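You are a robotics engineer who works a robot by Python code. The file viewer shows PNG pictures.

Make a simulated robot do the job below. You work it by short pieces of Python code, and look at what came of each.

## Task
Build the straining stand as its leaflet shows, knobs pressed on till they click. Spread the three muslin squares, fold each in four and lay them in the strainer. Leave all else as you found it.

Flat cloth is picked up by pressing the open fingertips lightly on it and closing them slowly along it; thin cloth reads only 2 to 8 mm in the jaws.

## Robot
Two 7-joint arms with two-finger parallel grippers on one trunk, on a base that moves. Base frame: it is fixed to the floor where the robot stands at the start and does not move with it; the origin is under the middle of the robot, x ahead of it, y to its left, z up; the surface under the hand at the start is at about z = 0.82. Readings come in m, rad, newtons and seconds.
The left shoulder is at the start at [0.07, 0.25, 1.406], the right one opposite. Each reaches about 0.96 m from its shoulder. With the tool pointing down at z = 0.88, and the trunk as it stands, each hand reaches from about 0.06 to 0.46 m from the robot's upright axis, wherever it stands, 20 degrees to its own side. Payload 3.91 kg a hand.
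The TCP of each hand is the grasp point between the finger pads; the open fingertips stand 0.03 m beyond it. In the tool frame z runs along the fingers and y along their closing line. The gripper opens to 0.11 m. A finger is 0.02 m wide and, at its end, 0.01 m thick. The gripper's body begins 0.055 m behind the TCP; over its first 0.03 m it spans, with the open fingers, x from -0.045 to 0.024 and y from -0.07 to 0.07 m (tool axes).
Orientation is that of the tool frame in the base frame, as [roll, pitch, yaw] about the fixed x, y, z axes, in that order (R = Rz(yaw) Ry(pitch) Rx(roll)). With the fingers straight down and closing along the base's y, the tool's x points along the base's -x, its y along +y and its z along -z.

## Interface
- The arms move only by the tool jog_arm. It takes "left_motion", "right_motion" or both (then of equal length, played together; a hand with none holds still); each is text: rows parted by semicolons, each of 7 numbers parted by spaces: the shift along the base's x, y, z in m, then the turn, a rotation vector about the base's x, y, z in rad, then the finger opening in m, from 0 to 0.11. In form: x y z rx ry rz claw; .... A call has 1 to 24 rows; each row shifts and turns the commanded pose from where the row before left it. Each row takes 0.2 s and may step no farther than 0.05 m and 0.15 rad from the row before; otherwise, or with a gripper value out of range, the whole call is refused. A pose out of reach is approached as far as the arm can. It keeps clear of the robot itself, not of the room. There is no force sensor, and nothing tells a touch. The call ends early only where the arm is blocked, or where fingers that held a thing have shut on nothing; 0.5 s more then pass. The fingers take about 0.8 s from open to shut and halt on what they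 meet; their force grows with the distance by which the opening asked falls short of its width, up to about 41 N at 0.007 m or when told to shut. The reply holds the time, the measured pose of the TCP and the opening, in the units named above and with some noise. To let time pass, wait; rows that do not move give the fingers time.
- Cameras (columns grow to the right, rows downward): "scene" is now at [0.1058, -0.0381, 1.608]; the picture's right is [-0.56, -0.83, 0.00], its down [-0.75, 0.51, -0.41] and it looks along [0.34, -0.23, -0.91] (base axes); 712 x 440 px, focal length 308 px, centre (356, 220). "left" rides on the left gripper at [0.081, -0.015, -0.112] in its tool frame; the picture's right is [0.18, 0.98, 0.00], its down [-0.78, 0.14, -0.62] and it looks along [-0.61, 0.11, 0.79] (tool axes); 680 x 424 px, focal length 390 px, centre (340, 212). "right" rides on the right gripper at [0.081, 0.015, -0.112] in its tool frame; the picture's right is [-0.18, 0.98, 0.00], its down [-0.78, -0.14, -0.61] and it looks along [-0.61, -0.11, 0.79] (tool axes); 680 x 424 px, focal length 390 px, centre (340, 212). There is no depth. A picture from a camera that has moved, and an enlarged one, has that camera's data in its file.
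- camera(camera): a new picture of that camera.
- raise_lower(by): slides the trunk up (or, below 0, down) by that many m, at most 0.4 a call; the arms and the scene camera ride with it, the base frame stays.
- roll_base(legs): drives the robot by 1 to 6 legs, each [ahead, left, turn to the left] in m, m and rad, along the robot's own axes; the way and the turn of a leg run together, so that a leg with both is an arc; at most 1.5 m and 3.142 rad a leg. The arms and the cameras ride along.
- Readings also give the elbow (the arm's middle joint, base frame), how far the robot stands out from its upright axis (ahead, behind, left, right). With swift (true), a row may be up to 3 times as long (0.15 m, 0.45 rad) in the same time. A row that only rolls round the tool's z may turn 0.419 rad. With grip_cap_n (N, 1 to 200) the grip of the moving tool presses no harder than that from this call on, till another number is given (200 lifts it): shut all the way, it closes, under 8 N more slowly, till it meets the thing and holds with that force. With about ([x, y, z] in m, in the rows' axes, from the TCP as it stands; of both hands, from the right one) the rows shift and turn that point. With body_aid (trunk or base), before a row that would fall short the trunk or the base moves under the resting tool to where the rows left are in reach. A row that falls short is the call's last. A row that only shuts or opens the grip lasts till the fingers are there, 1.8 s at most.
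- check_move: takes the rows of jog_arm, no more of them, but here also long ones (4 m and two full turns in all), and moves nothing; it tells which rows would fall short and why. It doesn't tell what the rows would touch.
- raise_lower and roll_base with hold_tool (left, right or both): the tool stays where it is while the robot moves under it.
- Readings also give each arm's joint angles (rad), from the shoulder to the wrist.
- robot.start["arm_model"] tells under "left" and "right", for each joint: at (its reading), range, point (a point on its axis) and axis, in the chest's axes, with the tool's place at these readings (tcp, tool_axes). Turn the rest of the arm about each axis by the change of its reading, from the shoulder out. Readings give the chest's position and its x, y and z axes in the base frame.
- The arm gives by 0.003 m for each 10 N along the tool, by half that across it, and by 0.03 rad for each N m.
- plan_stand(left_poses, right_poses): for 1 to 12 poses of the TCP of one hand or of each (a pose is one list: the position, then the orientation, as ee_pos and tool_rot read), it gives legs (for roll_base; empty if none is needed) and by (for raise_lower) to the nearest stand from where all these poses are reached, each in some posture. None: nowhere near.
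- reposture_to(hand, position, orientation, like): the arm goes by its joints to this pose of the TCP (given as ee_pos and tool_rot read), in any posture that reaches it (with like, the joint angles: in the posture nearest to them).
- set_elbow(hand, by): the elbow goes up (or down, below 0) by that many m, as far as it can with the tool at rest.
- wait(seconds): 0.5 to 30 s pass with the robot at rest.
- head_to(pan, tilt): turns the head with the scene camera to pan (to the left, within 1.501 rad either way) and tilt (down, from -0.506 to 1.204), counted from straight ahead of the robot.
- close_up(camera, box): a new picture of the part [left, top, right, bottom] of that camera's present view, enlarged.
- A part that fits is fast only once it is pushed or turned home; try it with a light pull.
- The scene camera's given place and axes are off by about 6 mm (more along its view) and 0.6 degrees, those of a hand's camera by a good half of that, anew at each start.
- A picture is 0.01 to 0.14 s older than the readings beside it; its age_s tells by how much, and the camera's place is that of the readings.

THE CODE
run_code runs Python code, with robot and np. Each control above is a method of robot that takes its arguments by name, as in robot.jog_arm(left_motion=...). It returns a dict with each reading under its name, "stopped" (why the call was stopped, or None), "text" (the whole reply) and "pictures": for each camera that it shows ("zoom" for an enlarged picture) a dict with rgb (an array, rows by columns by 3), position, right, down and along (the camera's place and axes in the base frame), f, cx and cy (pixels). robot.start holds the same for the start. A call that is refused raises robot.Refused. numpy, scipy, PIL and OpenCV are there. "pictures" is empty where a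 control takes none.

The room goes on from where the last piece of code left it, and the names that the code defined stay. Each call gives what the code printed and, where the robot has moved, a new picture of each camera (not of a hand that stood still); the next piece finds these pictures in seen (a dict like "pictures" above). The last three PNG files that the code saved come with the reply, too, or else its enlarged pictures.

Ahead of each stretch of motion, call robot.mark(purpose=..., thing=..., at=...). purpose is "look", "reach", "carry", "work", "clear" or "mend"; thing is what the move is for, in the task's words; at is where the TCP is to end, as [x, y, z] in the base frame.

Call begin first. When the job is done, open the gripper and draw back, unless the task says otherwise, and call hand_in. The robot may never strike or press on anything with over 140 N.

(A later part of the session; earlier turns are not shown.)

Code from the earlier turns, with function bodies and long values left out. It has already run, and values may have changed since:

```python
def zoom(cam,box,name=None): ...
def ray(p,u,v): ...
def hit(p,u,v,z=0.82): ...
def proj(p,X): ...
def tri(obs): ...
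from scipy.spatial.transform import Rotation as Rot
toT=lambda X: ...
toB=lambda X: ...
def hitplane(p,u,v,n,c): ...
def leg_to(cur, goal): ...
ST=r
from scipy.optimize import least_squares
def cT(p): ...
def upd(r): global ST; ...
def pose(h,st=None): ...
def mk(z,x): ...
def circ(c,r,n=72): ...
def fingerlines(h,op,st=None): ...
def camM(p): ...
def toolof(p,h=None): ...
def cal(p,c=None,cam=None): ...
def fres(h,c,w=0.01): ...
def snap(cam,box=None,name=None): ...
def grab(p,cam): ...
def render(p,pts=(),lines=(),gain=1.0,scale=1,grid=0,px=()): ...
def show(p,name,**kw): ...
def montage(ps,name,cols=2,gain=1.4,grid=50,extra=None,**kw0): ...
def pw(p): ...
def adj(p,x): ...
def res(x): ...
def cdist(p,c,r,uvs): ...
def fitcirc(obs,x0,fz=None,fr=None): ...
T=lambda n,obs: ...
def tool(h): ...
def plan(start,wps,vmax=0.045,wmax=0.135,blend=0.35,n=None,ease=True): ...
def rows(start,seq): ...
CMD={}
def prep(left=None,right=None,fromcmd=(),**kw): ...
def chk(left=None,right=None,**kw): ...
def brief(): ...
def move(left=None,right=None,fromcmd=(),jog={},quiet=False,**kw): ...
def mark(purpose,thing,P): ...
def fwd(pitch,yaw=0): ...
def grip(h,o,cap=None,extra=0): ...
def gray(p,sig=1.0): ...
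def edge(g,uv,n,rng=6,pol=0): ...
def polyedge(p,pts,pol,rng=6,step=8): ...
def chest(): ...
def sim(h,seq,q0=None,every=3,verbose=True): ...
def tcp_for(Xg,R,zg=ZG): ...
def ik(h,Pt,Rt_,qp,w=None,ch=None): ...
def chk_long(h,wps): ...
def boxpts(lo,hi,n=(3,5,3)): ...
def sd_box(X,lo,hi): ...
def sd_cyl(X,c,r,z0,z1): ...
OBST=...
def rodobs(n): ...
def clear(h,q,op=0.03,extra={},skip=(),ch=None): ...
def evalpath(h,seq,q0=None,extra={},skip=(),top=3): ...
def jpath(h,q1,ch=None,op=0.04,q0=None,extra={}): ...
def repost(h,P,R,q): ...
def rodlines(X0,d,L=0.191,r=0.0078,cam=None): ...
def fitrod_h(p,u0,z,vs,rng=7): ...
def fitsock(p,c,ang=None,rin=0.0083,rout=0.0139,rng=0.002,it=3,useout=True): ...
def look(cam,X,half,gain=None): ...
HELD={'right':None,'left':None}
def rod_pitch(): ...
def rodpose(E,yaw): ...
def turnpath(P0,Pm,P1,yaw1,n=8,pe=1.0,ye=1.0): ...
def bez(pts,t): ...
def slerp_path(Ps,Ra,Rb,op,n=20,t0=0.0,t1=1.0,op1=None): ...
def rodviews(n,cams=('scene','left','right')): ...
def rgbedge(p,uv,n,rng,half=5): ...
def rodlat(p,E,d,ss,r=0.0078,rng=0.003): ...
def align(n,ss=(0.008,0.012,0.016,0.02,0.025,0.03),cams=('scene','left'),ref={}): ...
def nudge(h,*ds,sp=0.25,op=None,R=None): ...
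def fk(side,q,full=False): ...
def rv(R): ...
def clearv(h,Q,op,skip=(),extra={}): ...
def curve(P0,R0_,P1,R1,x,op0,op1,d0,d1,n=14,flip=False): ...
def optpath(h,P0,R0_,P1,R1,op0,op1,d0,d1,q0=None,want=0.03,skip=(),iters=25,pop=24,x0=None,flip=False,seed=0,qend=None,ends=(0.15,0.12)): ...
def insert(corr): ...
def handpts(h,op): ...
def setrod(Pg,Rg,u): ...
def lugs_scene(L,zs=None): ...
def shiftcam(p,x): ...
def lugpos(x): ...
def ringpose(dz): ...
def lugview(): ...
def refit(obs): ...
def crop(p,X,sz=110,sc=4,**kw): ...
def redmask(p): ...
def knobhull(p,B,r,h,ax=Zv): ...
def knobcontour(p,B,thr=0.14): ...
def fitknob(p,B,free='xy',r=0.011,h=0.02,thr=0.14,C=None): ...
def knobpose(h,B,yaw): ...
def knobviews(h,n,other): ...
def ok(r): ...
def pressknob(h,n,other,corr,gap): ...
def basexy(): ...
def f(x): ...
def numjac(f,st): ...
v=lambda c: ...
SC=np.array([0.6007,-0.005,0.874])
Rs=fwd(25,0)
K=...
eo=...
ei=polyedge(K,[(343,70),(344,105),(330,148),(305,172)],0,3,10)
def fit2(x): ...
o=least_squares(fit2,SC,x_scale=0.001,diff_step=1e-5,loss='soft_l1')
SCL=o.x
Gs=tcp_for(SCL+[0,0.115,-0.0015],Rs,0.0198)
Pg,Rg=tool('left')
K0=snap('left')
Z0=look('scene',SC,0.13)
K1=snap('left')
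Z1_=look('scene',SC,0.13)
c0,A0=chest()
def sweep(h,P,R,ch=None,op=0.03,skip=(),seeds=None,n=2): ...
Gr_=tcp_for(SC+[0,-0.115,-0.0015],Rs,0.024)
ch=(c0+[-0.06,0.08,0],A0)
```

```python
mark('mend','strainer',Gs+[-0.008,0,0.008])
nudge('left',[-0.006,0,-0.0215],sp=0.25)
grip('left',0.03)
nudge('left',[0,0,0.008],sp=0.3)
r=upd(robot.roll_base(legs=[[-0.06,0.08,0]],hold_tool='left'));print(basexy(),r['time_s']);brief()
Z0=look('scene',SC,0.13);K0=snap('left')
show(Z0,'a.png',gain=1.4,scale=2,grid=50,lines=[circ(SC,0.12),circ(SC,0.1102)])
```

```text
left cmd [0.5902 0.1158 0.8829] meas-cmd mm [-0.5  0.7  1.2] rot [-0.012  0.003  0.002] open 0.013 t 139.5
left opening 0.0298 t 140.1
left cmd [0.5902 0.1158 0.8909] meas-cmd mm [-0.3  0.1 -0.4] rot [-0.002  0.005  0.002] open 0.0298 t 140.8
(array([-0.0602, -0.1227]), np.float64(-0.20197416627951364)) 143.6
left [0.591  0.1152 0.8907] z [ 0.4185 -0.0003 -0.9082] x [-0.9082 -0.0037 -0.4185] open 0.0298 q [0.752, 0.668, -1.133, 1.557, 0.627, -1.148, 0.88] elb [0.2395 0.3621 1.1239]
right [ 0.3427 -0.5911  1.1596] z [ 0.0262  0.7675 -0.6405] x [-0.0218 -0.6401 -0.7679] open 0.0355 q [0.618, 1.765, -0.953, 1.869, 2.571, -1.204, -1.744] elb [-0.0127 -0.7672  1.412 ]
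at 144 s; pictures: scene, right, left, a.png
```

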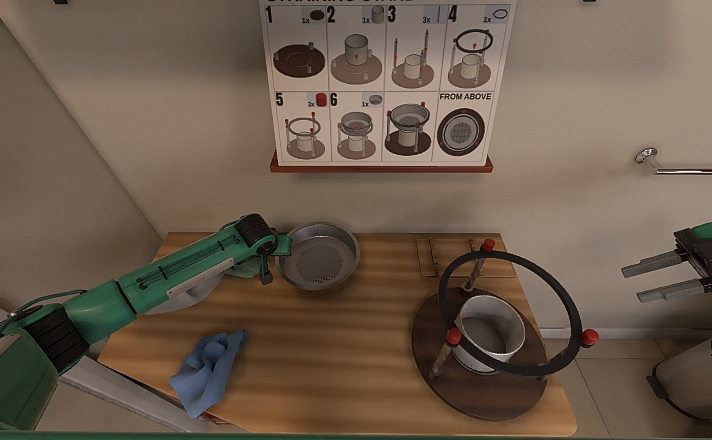

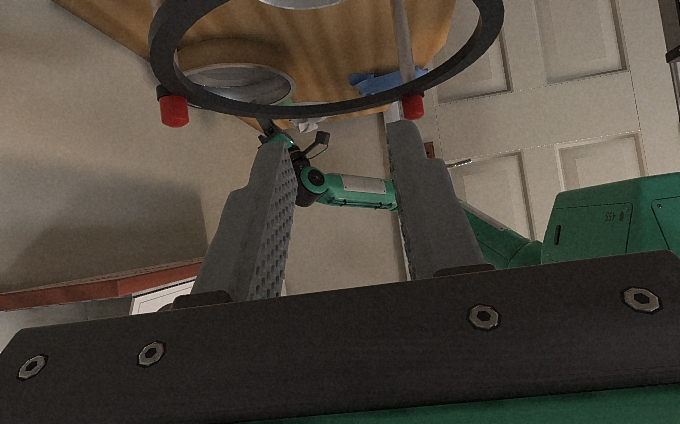

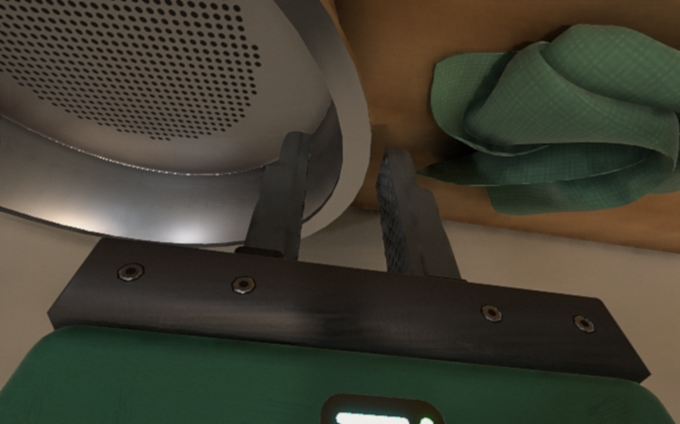

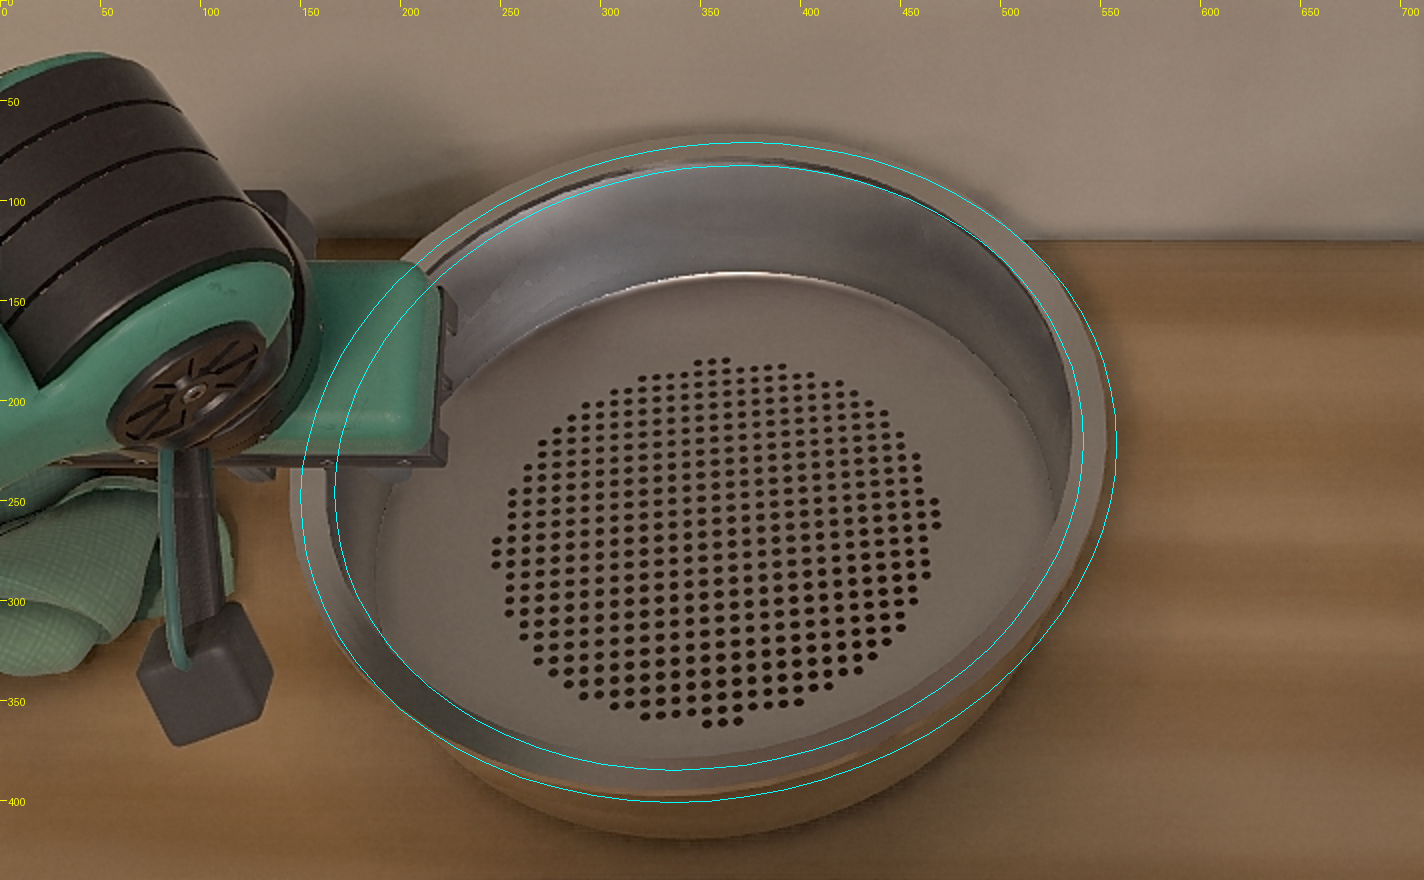

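```python
a=fitcirc([(Z0,[(145,255),(370,66),(553,215),(330,397),(480,97),(505,320),(200,360)])],[0.6,0,0.874,0.12],fr=0.1197,fz=0.874);print(a);SC2=a[0][:3]
OBST['strainer']=lambda X:sd_cyl(X,SC2,0.12,0.82,0.875)
Pl,Rl=tool('left')
OBST['lhand']=lambda X:sd_box(X,[0.42,0.05,0.85],[0.63,0.2,1.15])
Gr_=tcp_for(SC2+[0.002,-0.115,-0.0015],Rs,0.024);prer=Gr_-Rs[:,2]*0.045
P0,R0_=tool('right')
best=None
for sd in range(3):
    wR,xR=optpath('right',P0,R0_,prer,Rs,0.036,0.032,[0,0,0],-Rs[:,2]*0.08,iters=25,want=0.04,x0=[0,0.05,0.05,-0.1,0.05,0.15,0,0,0,0],qend=np.array([1.3,0.17,-1.95,0,0,0,0]),seed=sd)
    q=evalpath('right',plan((P0,R0_,0.036),wR)+[(Gr_,Rs,0.032)],top=5,skip=('strainer',))
    best=(best or [])+[wR]
```

```text
(array([ 0.6035, -0.0005,  0.874 ,  0.1197]), array([-0.6,  2.5,  2.8,  1.1,  1.9, -2.3,  3.9,  0. ,  0.1]))
cost 1.89 [ 0.24  0.32  0.05 -0.14 -0.05  0.15  0.14  0.42 -0.02 -0.1 ]
   rows 18 err 0.000 jmargin [1.74 0.61 1.11 0.57 0.3  0.66 1.35] qend [ 0.97  0.21 -1.45  1.32  0.59 -1.24  1.22] elb [ 0.34 -0.44  1.13] [(('fore', 'ring'), 0.017), (('fing', 'table'), 0.043), (('upper', 'r3'), 0.046), (('wrist', 'ledge'), 0.046), (('fore', 'ledge'), 0.046)]
cost 1.89 [ 0.25  0.25  0.03 -0.13 -0.01  0.14  0.22  0.34  0.13  0.09]
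   rows 18 err 0.000 jmargin [1.75 0.61 1.11 0.6  0.3  0.66 1.35] qend [ 0.97  0.21 -1.45  1.32  0.59 -1.24  1.22] elb [ 0.34 -0.44  1.13] [(('fore', 'ring'), 0.017), (('body', 'ledge'), 0.043), (('fing', 'table'), 0.043), (('upper', 'r3'), 0.044), (('fing', 'r1'), 0.045)]
cost 1.92 [ 0.21  0.21  0.02 -0.14  0.15  0.13  0.13  0.4   0.11  0.32]
   rows 19 err 0.000 jmargin [1.74 0.61 1.14 0.54 0.31 0.64 1.35] qend [ 0.96  0.21 -1.43  1.32  0.58 -1.25  1.21] elb [ 0.34 -0.43  1.13] [(('fore', 'ring'), 0.014), (('fing', 'table'), 0.043), (('upper', 'r3'), 0.045), (('fing', 'ring'), 0.046), (('fing', 'r1'), 0.046)]
at 144 s; pictures: none, as the robot has not moved
```

```python
wR=best[0]
if ok(chk(right=wR)):
    mark('reach','strainer',Gr_)
    move(right=wR)
    print(clear('right',np.array(ST['right_joint angles']),skip=('strainer',))[:4])
    upd(robot.set_elbow(hand='right',by=0.09));brief()
    print(clear('right',np.array(ST['right_joint angles']),skip=('strainer',))[:4])
    K=snap('right');show(K,'a.png',gain=1.4,scale=2,grid=50,lines=[circ(SC2,0.1197),circ(SC2,0.1102)])
    K0=snap('left');show(K0,'b.png',gain=1.4,scale=2,grid=50,lines=[circ(SC2,0.1197),circ(SC2,0.1102)])
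```

```text
17 rows: every row is in reach
17 rows, t 148.0
left [0.5908 0.1172 0.8905] z [ 0.4186 -0.0019 -0.9082] x [-0.9082 -0.0046 -0.4186] open 0.0298 q [0.752, 0.672, -1.133, 1.564, 0.625, -1.15, 0.883] elb [0.2382 0.3625 1.124 ]
right [ 0.5757 -0.1143  0.9349] z [ 0.4216  0.0008 -0.9068] x [-0.9068 -0.0029 -0.4216] open 0.0324 q [1.0, 0.257, -1.435, 1.478, 0.607, -1.351, 1.264] elb [ 0.3434 -0.454   1.1461]
[(0.04234372218777463, 'fore', 'ring'), (0.05250329927755164, 'upper', 'r3'), (0.061328480412562864, 'fore', 'ledge'), (0.062328480412562864, 'wrist', 'ledge')]
left [0.5907 0.1175 0.8902] z [ 0.4185 -0.0023 -0.9082] x [-0.9082 -0.0047 -0.4185] open 0.0298 q [0.752, 0.672, -1.133, 1.564, 0.625, -1.15, 0.883] elb [0.2382 0.3625 1.124 ]
right [ 0.5751 -0.1135  0.9348] z [ 0.4223 -0.0011 -0.9064] x [-0.9064 -0.0032 -0.4223] open 0.0324 q [1.29, 0.236, -1.841, 1.48, 0.845, -1.152, 1.506] elb [ 0.3892 -0.4463  1.241 ]
[(0.062111616685431775, 'fore', 'ledge'), (0.06311161668543178, 'wrist', 'ledge'), (0.08574807238044269, 'fing', 'table'), (0.08920961134125681, 'fore', 'ring')]
at 149 s; pictures: scene, right, a.png, b.png
```

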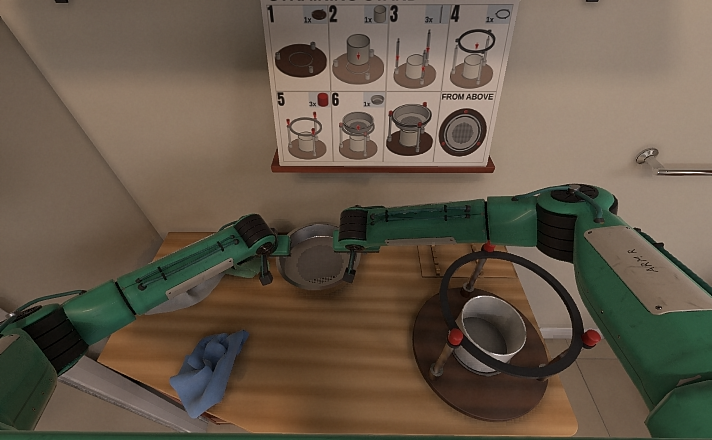

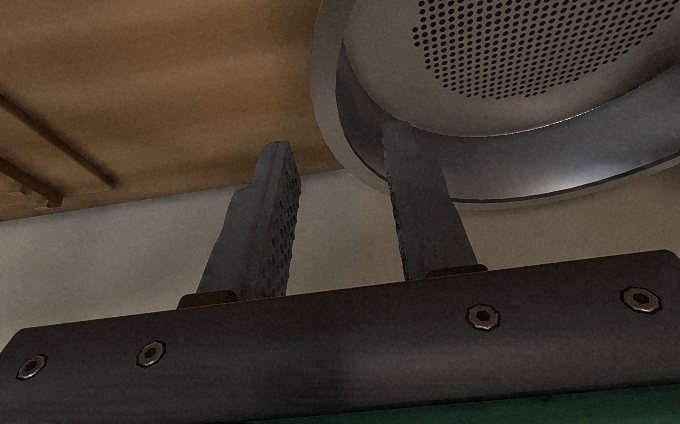

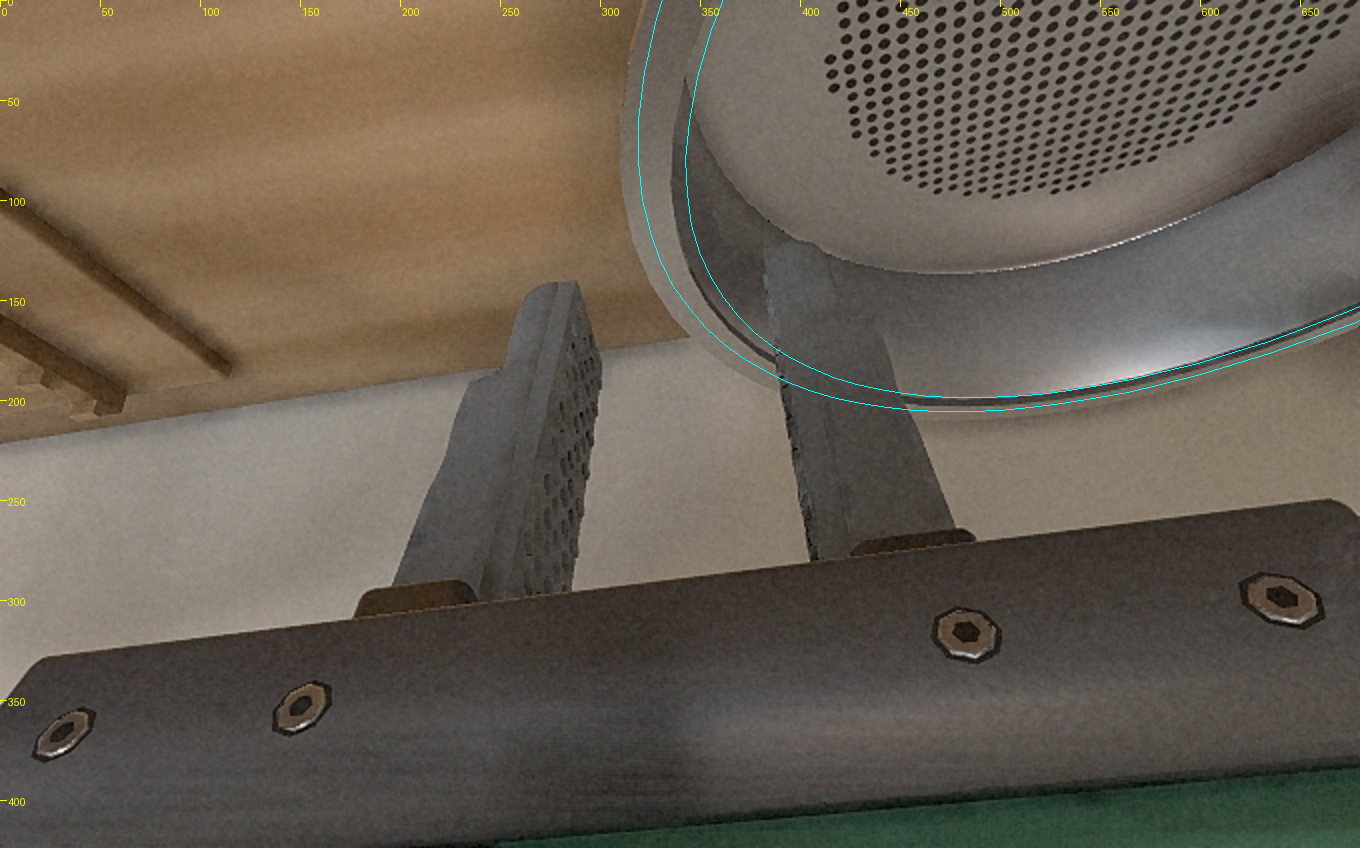

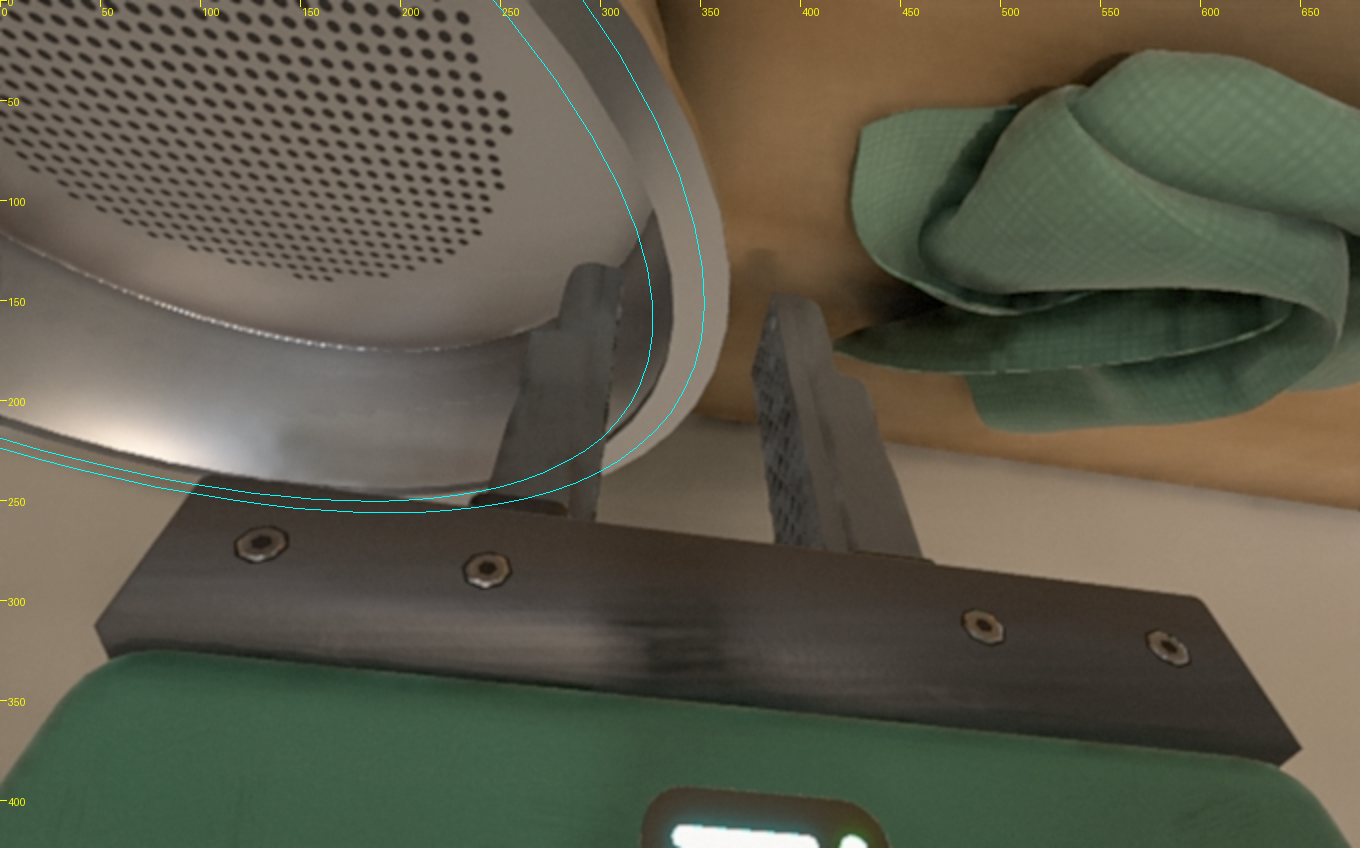

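```python
def fitrim(p,eo,ei,zs=0.003):
    f=lambda x:np.r_[cdist(p,x[:3],x[3],np.array(eo)),cdist(p,x[:3],0.1102,np.array(ei)),(x[2]-0.873)/zs,(x[3]-0.1205)/0.001]
    o=least_squares(f,np.r_[SC2,0.12],x_scale=0.001,diff_step=1e-5,loss='soft_l1');print(o.x,np.round(np.abs(o.fun).mean(),2));return o.x[:3]
SR=fitrim(K,polyedge(K,[(322,4),(310,75),(317,125),(340,164),(385,193)],0,2.5,10)+polyedge(K,[(460,208),(520,207),(600,189),(677,165)],0,1.5,10),
 polyedge(K,[(341,45),(336,90),(345,135),(366,165),(385,180)],0,2.5,10)+polyedge(K,[(455,202),(520,200),(600,182),(677,158)],0,1.2,10))
SL=fitrim(K0,polyedge(K0,[(305,4),(340,60),(361,115),(362,165),(345,208),(308,235)],0,2.5,10)+polyedge(K0,[(80,235),(40,226),(3,216)],0,1.5,10),
 polyedge(K0,[(268,4),(300,48),(326,103),(336,150),(328,190),(306,217)],0,2.5,10)+polyedge(K0,[(90,231),(40,219),(3,209)],0,1.2,10))
print(tool('left')[0]+Rs[:,2]*(tool('left')[0][2]-SL[2]+0.0015)/0.906-SL)
```

```text
[ 0.6048 -0.0038  0.8757  0.1203] 0.52
[0.6125 0.0048 0.8661 0.1205] 0.82
[-0.0098  0.1127 -0.0015]
at 149 s; pictures: none, as the robot has not moved
```

```python
Gr_=tcp_for(SR+[0,-0.1152,-0.0015],Rs,0.023)
Pl,Rl=tool('left');Gl=np.array([Pl[0]+0.0025,0.1178,0.8905])
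move(right=[(Gr_-Rs[:,2]*0.012,Rs,0.028,0.6),(Gr_,Rs,0.026,0.35)],left=[(Gl,Rs,0.026)],quiet=True)
print(tool('right')[0]-Gr_,tool('left')[0]-Gl)
del OBST['lhand'],OBST['strainer']
Cend=np.array([0.3646,-0.406,1.035+0.054+0.012])
cp=[SC2+[0,0,0.025]]+[bez([SC2+[0,0,0.025],SC2+[-0.16,0.0,0.06],SC2+[-0.22,0.03,0.33],SC2+[-0.2,-0.2,0.30],Cend+[0,0,0.06],Cend],t) for t in np.linspace(0,1,25)[1:]]
wl=[(Gl+c-SC2,Rs,0,0.5 if i==0 else 1) for i,c in enumerate(cp)];wr=[(Gr_+c-SC2,Rs,0,0.5 if i==0 else 1) for i,c in enumerate(cp)]
HELD['right']=(np.r_[circ(SC2,0.121,24),circ(SC2-[0,0,0.054],0.108,24)]-Gr_)@Rs
qr=evalpath('right',plan((Gr_,Rs,0.012),wr,vmax=0.035)[1:],top=7,skip=('table',));HELD['right']=None
ql=evalpath('left',plan((Gl,Rs,0.012),wl,vmax=0.035)[1:],top=5,skip=('table',))
chk(left=wl,right=wr,vmax=0.035,fromcmd=['left','right']);print(np.round(cp[::3],3))
```

```text
[ 0.0006 -0.0001  0.0002] [-0.0003 -0.0023 -0.0001]
   rows 21 err 0.000 jmargin [1.34 0.63 0.73 0.01 1.73 0.46 1.25] qend [ 1.54  1.65 -1.76  2.42  1.07 -1.12  0.89] elb [ 0.   -0.77  1.35] [(('held', 'r2'), 0.011), (('held', 'ring'), 0.013), (('held', 'r3'), 0.015), (('held', 'r1'), 0.015), (('held', 'wall'), 0.016), (('fing', 'ring'), 0.052), (('fore', 'ledge'), 0.057)]
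   rows 21 err 0.000 jmargin [1.73 0.25 1.15 0.15 1.94 0.   1.23] qend [ 1.1  -0.15 -1.41  1.84  0.7  -2.    1.71] elb [0.36 0.05 1.18] [(('upper', 'handle'), 0.045), (('fing', 'ring'), 0.047), (('fing', 'r2'), 0.055), (('upper', 'lwall'), 0.059), (('fore', 'handle'), 0.059)]
22 rows: every row is in reach
[[ 0.604 -0.     0.899]
 [ 0.519 -0.001  0.948]
 [ 0.461 -0.016  1.021]
 [ 0.424 -0.059  1.088]
 [ 0.402 -0.13   1.133]
 [ 0.389 -0.218  1.153]
 [ 0.378 -0.307  1.15 ]
 [ 0.369 -0.378  1.132]
 [ 0.365 -0.406  1.101]]
at 151 s; pictures: scene, right, left
```

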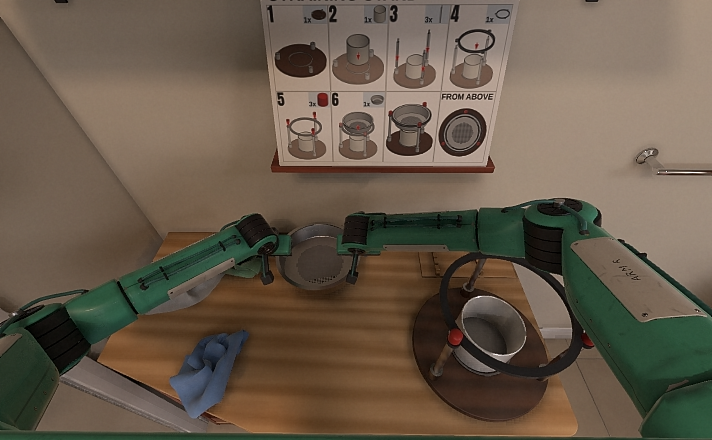

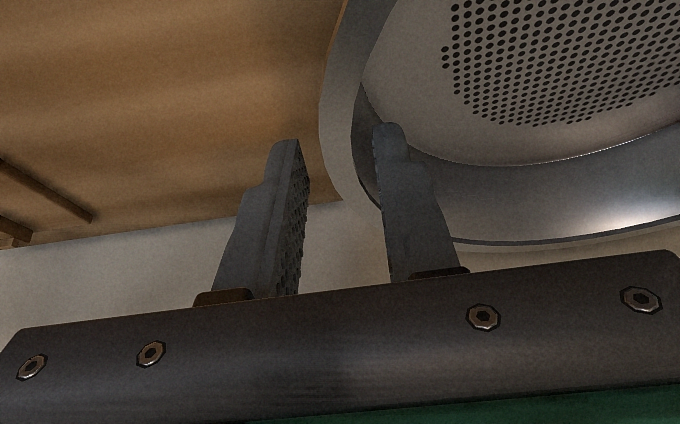

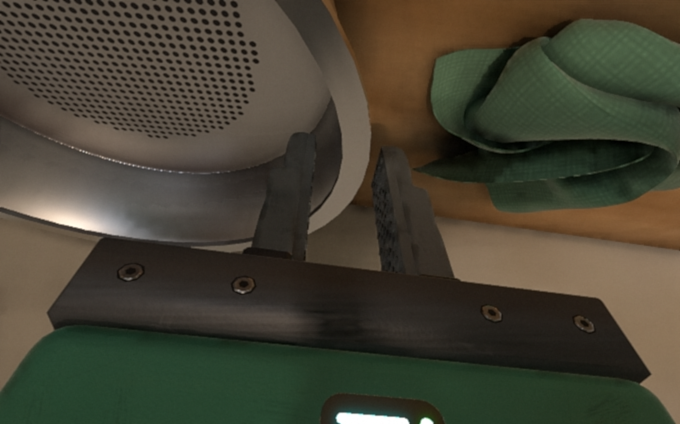

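```python
cp=[SC2+[0,0,0.025]]+[bez([SC2+[0,0,0.025],SC2+[-0.14,0.0,0.06],SC2+[-0.17,0.03,0.32],SC2+[-0.12,-0.22,0.29],Cend+[0.03,-0.01,0.05],Cend],t) for t in np.linspace(0,1,25)[1:]]
Gl=tool('left')[0]+[0,0.002,0];Gr_=tool('right')[0]
wl=[(Gl+c-SC2,Rs,0,0.5 if i==0 else 1) for i,c in enumerate(cp)];wr=[(Gr_+c-SC2,Rs,0,0.5 if i==0 else 1) for i,c in enumerate(cp)]
HELD['right']=(np.r_[circ(SC2,0.121,24),circ(SC2-[0,0,0.054],0.108,24)]-Gr_)@Rs
qr=evalpath('right',plan((Gr_,Rs,0.012),wr,vmax=0.035)[1:],top=8,skip=('table',));HELD['right']=None
for q3 in (-1.13,-1.5,-1.7):
    q,el,er=ik('left',Gl,Rs,[0.8,0.6,q3,1.5,0.6,-1.1,0.9],w=[0.05,0.05,3,0.05,0.05,0.05,0.02]);print(q,el)
    ql=evalpath('left',plan((Gl,Rs,0.012),wl,vmax=0.035)[1:],q,top=5,skip=('table',))
print(np.round(cp[::3],3))
```

```text
rows 20 err 0.000 jmargin [1.34 0.63 0.73 0.1  1.73 0.54 1.33] qend [ 1.55  1.65 -1.78  2.42  1.07 -1.12  0.88] elb [ 0.   -0.77  1.35] [(('held', 'r1'), 0.006), (('held', 'ring'), 0.013), (('held', 'r3'), 0.015), (('held', 'r2'), 0.015), (('held', 'wall'), 0.017), (('held', 'ledge'), 0.036), (('fing', 'ring'), 0.052), (('fore', 'ledge'), 0.056)]
[ 0.752   0.6606 -1.1303  1.5471  0.6183 -1.1453  0.8732] [0.2415 0.3631 1.1211]
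   rows 20 err 0.000 jmargin [1.79 0.25 1.14 0.29 2.03 0.02 1.28] qend [ 1.11 -0.15 -1.42  1.84  0.71 -1.99  1.72] elb [0.37 0.05 1.18] [(('fing', 'ring'), 0.047), (('upper', 'handle'), 0.049), (('fing', 'r2'), 0.055), (('fore', 'handle'), 0.063), (('upper', 'lwall'), 0.069)]
[ 0.9952  0.7101 -1.4999  1.5471  0.731  -1.0141  1.0587] [0.2781 0.3778 1.1829]
   rows 20 err 0.000 jmargin [1.63 0.27 1.03 0.29 1.9  0.14 1.15] qend [ 1.27 -0.13 -1.54  1.84  0.88 -1.86  1.85] elb [0.39 0.06 1.24] [(('fing', 'ring'), 0.047), (('upper', 'lwall'), 0.053), (('fing', 'r2'), 0.055), (('fore', 'lwall'), 0.067), (('fore', 'ledge'), 0.073)]
[ 1.1295  0.7072 -1.6999  1.5471  0.7817 -0.9386  1.1552] [0.2976 0.3771 1.2162]
   rows 20 err 0.000 jmargin [1.51 0.27 0.87 0.29 1.81 0.24 1.07] qend [ 1.39 -0.13 -1.62  1.84  0.99 -1.76  1.93] elb [0.4  0.06 1.28] [(('fing', 'ring'), 0.047), (('upper', 'lwall'), 0.052), (('fing', 'r2'), 0.055), (('fore', 'lwall'), 0.066), (('fore', 'ledge'), 0.073)]
[[ 0.604 -0.     0.899]
 [ 0.532 -0.001  0.947]
 [ 0.489 -0.018  1.018]
 [ 0.466 -0.064  1.082]
 [ 0.451 -0.137  1.125]
 [ 0.436 -0.227  1.144]
 [ 0.416 -0.316  1.143]
 [ 0.389 -0.383  1.127]
 [ 0.365 -0.406  1.101]]
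at 151 s; pictures: none, as the robot has not moved
```

```python
upd(robot.set_elbow(hand='left',by=0.06))
Pl,Rl=tool('left');Pr,Rr_=tool('right');print(Pl,Pr)
CMD['left']=(Pl,Rl);CMD['right']=(Pr,Rr_)
mark('carry','strainer',Gl+Cend-SC2-[0,0,0.055])
move(left=[(Gl,Rs,0.0)],right=[(Gr_,Rs,0.0)],quiet=True,n=2)
print(ST['left_opening'],ST['right_opening'])
K0=snap('left');K=snap('right')
move(left=wl[:1],right=wr[:1],fromcmd=['left','right'],vmax=0.035)
for h in ('left','right'): print(tool(h)[0]-CMD[h][0],rv(tool(h)[1]@CMD[h][1].T))
montage([K0,K,snap('left'),snap('right')],'a.png')
```

```text
[0.5933 0.1154 0.8906] [ 0.5958 -0.1195  0.8956]
0.0115 0.0115
STOPPED: stopped in row 2 (right hand): the held thing left the tool; the commanded pose is now the measured one
time_s: 153.7
left_ee_pos: [0.5814, -0.1677, 0.916]
left_tool_rot: [-3.139, 0.433, 2.662]
left_opening: 0.0108
left_joint angles: [0.991, 0.74, -1.438, 1.607, 0.749, -1.073, 1.028]
left_elbow: [0.416, 0.2171, 1.188]
right_ee_pos: [0.4741, -0.3793, 0.9202]
right_tool_rot: [-3.141, 0.433, 2.662]
right_opening: 0.0
right_joint angles: [1.271, 0.225, -1.84, 1.396, 0.855, -1.107, 1.456]
right_elbow: [0.1419, -0.5701, 1.2341]
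left joints allow a turn about the tool's z of: [4.538, -3.142]
right joints allow a turn about the tool's z of: [2.443, -4.712]
trunk travel left (down, up): [-0.79, 0.15]
robot x, y, heading: [-0.1097, -0.0815, -0.48]
stands out: [0.68, 0.29, 0.58, 0.4]
chest position: [-0.1018, -0.0833, 1.3549]
chest axes: [[0.8896, -0.4567, -0.0045], [0.4567, 0.8896, -0.0011], [0.0045, -0.0011, 1.0]]
head pan, tilt: [-0.002, 0.819]
stopped in row 2 (right hand): the held thing left the tool; the commanded pose is now the measured one
2 rows, t 153.7
left [0.5924 0.1185 0.915 ] z [ 0.4199 -0.0042 -0.9076] x [-0.9076  0.0029 -0.4199] open 0.0108 q [0.991, 0.74, -1.438, 1.607, 0.749, -1.073, 1.028] elb [0.2701 0.3837 1.188 ]
right [ 0.5957 -0.1198  0.9202] z [ 0.42   -0.0023 -0.9075] x [-0.9075  0.0031 -0.42  ] open 0.0 q [1.271, 0.225, -1.84, 1.396, 0.855, -1.107, 1.456] elb [ 0.3876 -0.4415  1.2341]
[-0.0005  0.001  -0.0004] [-0.0026  0.003  -0.0044]
[ 0.     -0.0007 -0.0001] [-0.0008  0.0029 -0.0038]
at 154 s; pictures: scene, right, left, a.png
```

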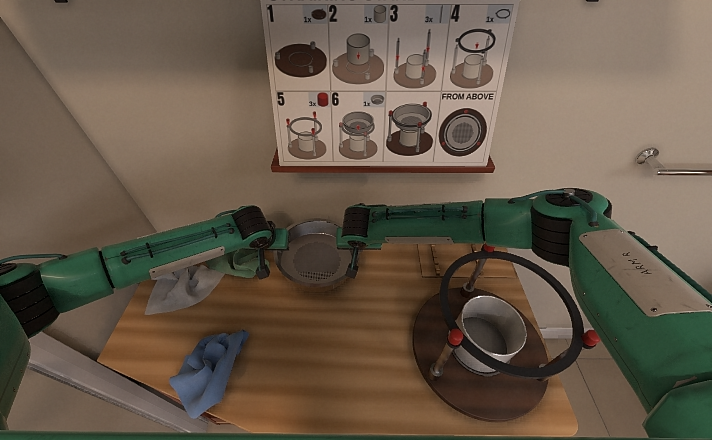

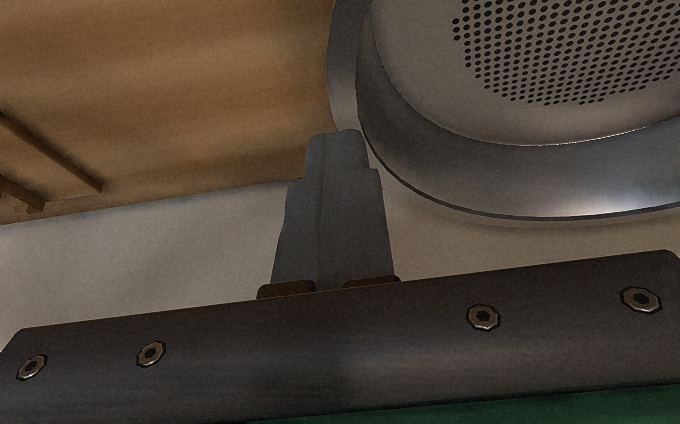

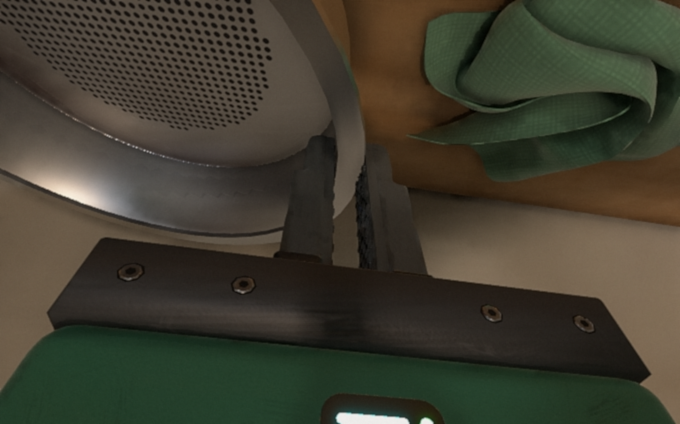

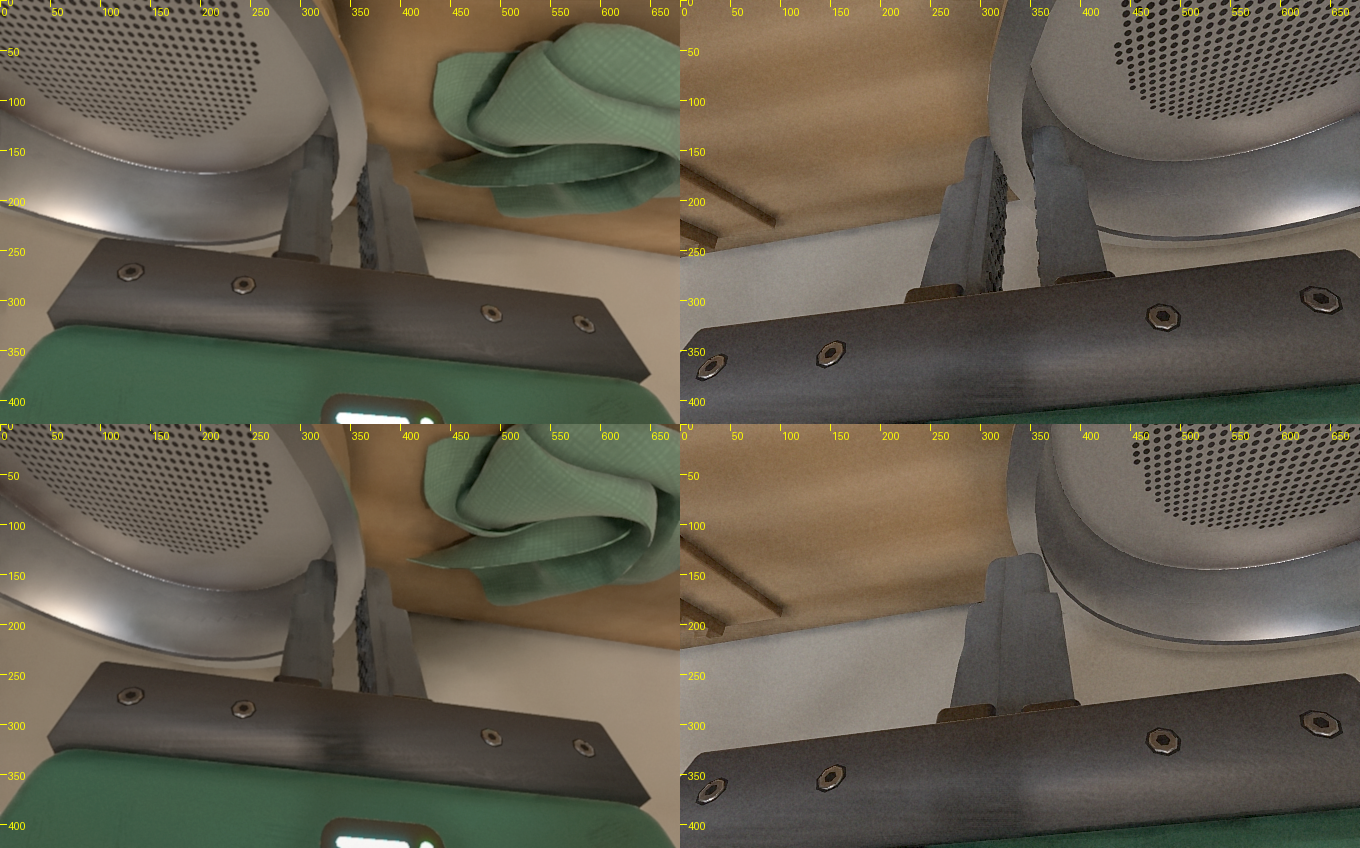

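```python
CMD['left']=tool('left');CMD['right']=tool('right')
mark('mend','strainer',Gr_-[0,0,0.009])
Gr2=Gr_+Rs[:,2]*0.01+[-0.003,0.001,0]
move(left=[(Gl+[0,0,0.012],Rs,0,0.3),(Gl,Rs,0,0.3),(Gl,Rs,0,0.0005)],right=[(CMD['right'][0],Rs,0.032,0.6),(Gr2+[0,0,0.012],Rs,0.032,0.4),(Gr2,Rs,0.03,0.3)],quiet=True)
for h in ('left','right'): print(tool(h)[0],tool(h)[0]-CMD[h][0],rv(tool(h)[1]@CMD[h][1].T),ST[h+'_opening'])
K0=snap('left',[230,90,460,233]);K=snap('right',[230,90,460,233]);Z0=look('scene',SC2,0.12)
montage([K0,K,Z0],'a.png',gain=1.6)
```

```text
[0.5932 0.1179 0.8911] [0.0002 0.0004 0.0007] [-0.0198  0.0027 -0.0016] 0.0115
[ 0.5966 -0.1175  0.8866] [-0.0003  0.0006  0.0003] [-0.003  -0.0033 -0.0034] 0.0317
at 155 s; pictures: scene, right, left, a.png
```

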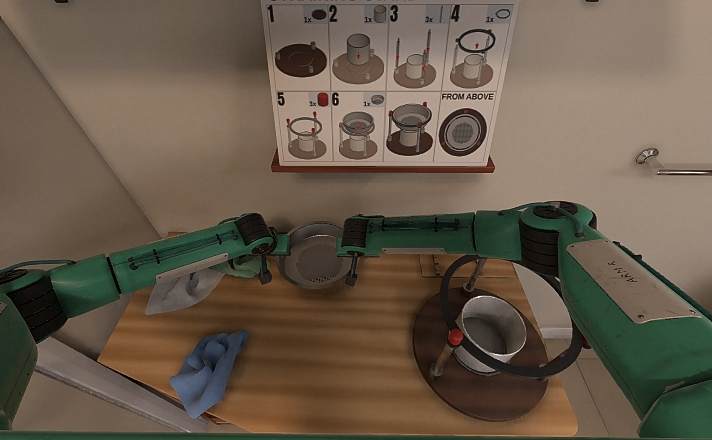

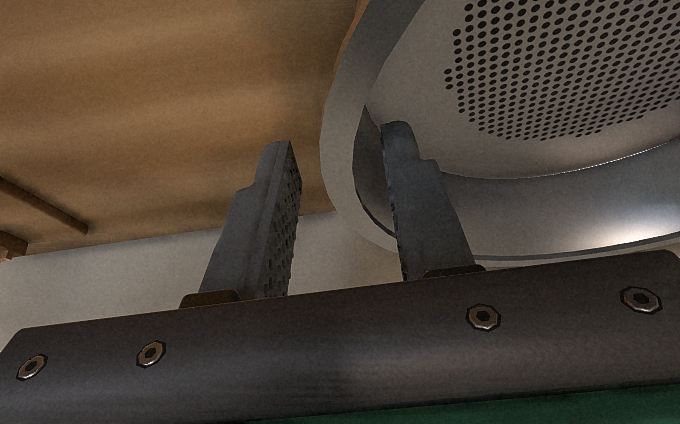

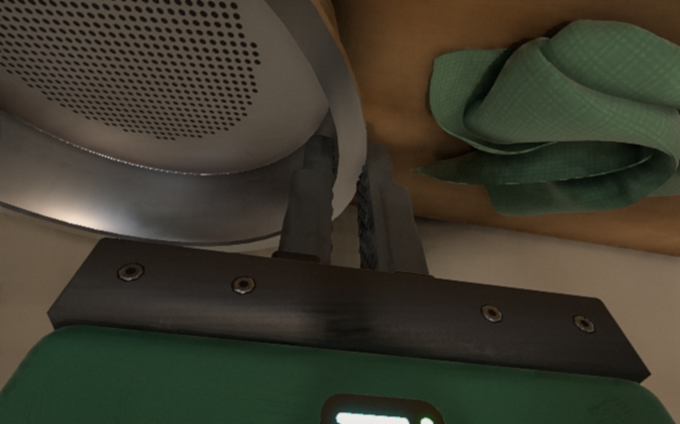

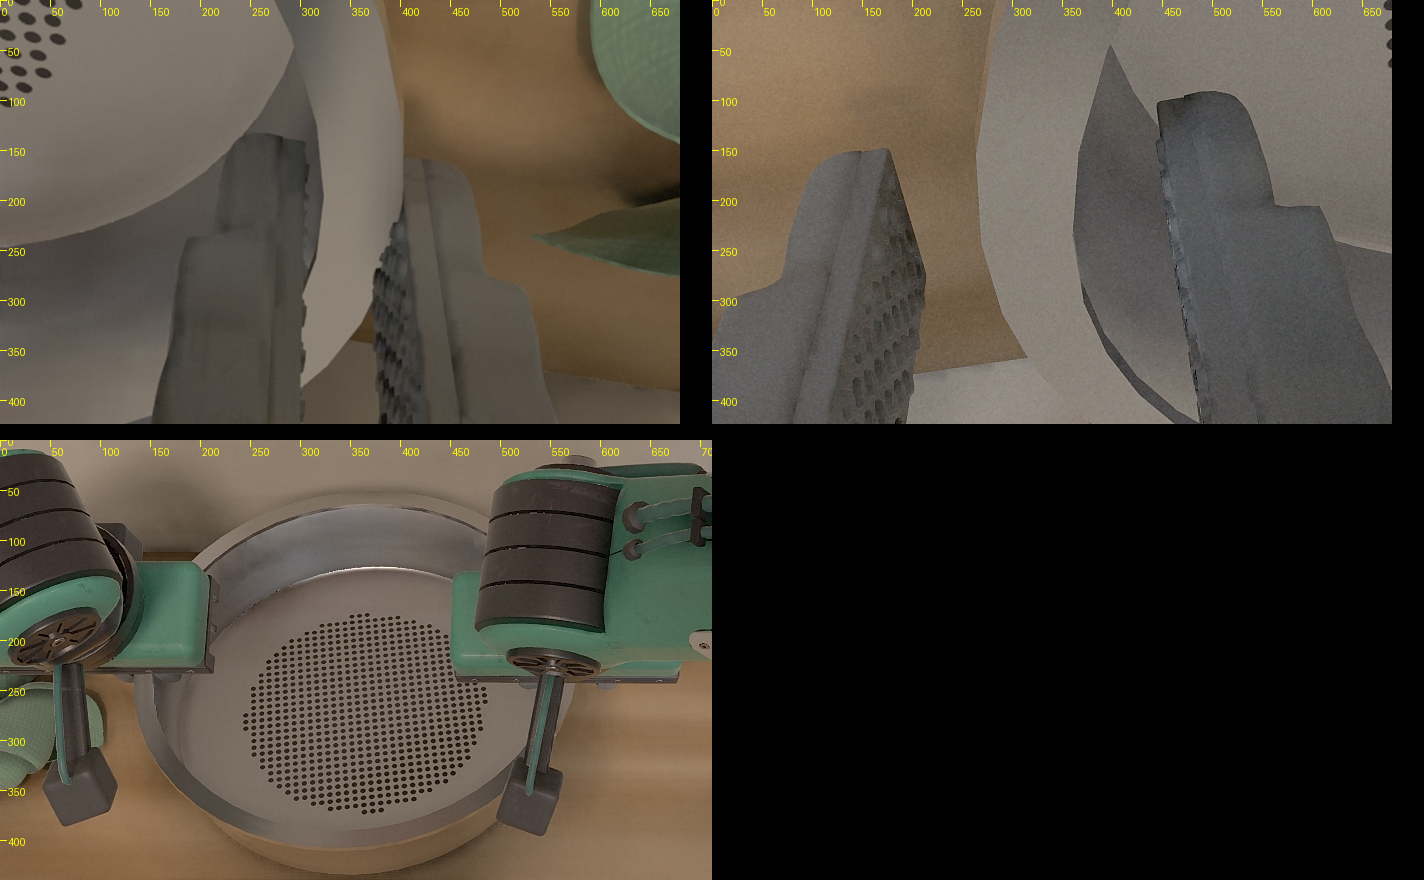

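```python
grip('right',0.0)
Gl=CMD['left'][0].copy();Gr_=CMD['right'][0].copy()
mark('carry','strainer',Gl+Cend-SC2-[0,0,0.055])
K0=snap('left');K=snap('right')
move(left=[(Gl+[0,0,0.025],Rs,0,0.25)],right=[(Gr_+[0,0,0.025],Rs,0,0.25)],fromcmd=['left','right'],quiet=True)
for h in ('left','right'): print(tool(h)[0]-CMD[h][0],rv(tool(h)[1]@CMD[h][1].T),ST[h+'_opening'])
montage([K0,K,snap('left'),snap('right')],'a.png')
```

```text
right opening 0.0125 t 155.8
[-0.0003 -0.0009 -0.0013] [-0.0182  0.0037  0.0016] 0.0115
[ 0.0002  0.0012 -0.0004] [ 0.0238 -0.0018 -0.0038] 0.0122
at 157 s; pictures: scene, right, left, a.png
```

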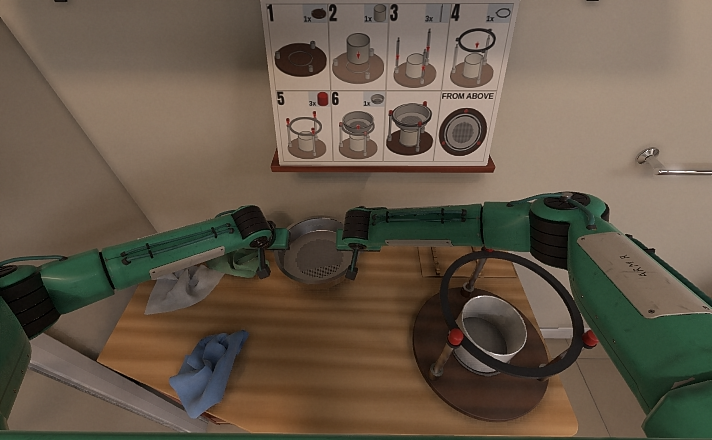

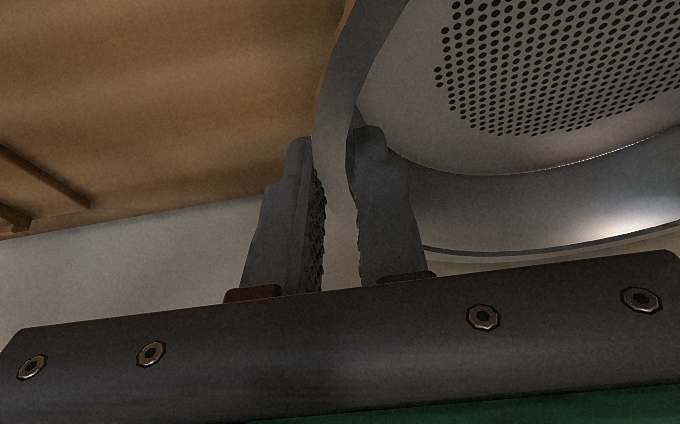

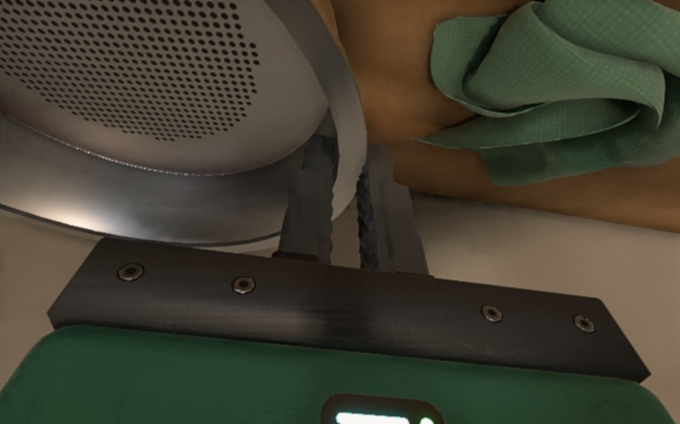

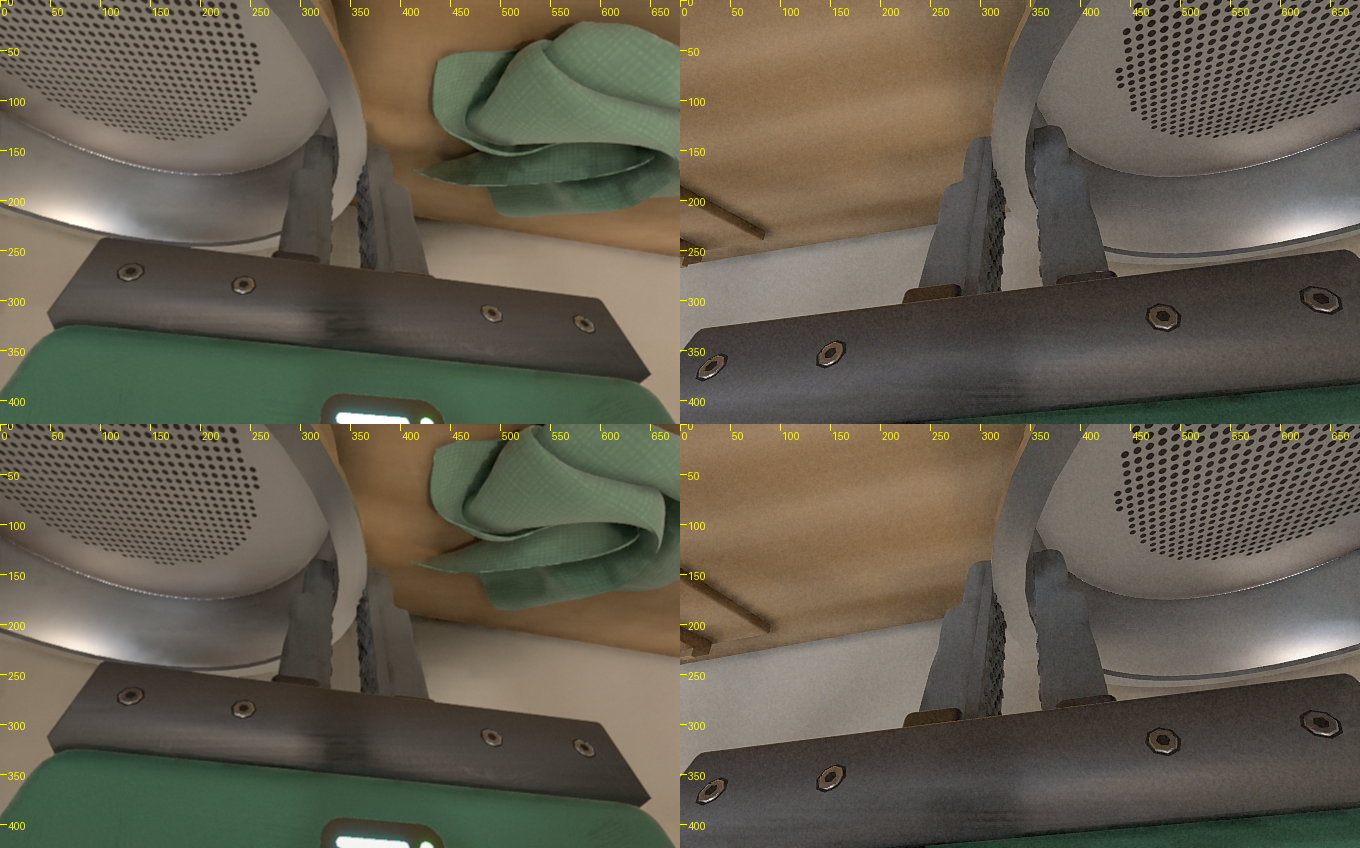

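```python
def leaned(h,a):
    P,R=CMD[h];c=P+R[:,2]*0.017;Rn=Rot.from_rotvec([a,0,0]).as_matrix()@R;return c-Rn[:,2]*0.017,Rn
Pl,Rl=leaned('left',-0.085);Pr,Rr_=leaned('right',0.085)
move(left=[(Pl+[-0.01,0,0.003],Rl,0,0.3)],right=[(Pr+[-0.01,0,0.003],Rr_,0,0.3)],fromcmd=['left','right'],quiet=True)
for h in ('left','right'): print(tool(h)[0]-CMD[h][0],rv(tool(h)[1]@CMD[h][1].T),ST[h+'_opening'])
K0=snap('left',[230,90,460,233]);K=snap('right',[230,90,460,233]);Z0=look('scene',SC2+[-0.01,0,0.028],0.12)
montage([K0,K,Z0],'a.png',gain=1.6,extra=[{},{},dict(lines=[circ(SC2+[-0.01,0,0.028],0.1203)])])
```

```text
[-0.0008 -0.0003 -0.0019] [-0.007   0.0018  0.0009] 0.0108
[ 0.0003  0.0012 -0.0001] [ 0.0099 -0.0034 -0.0024] 0.0108
at 158 s; pictures: scene, right, left, a.png
```

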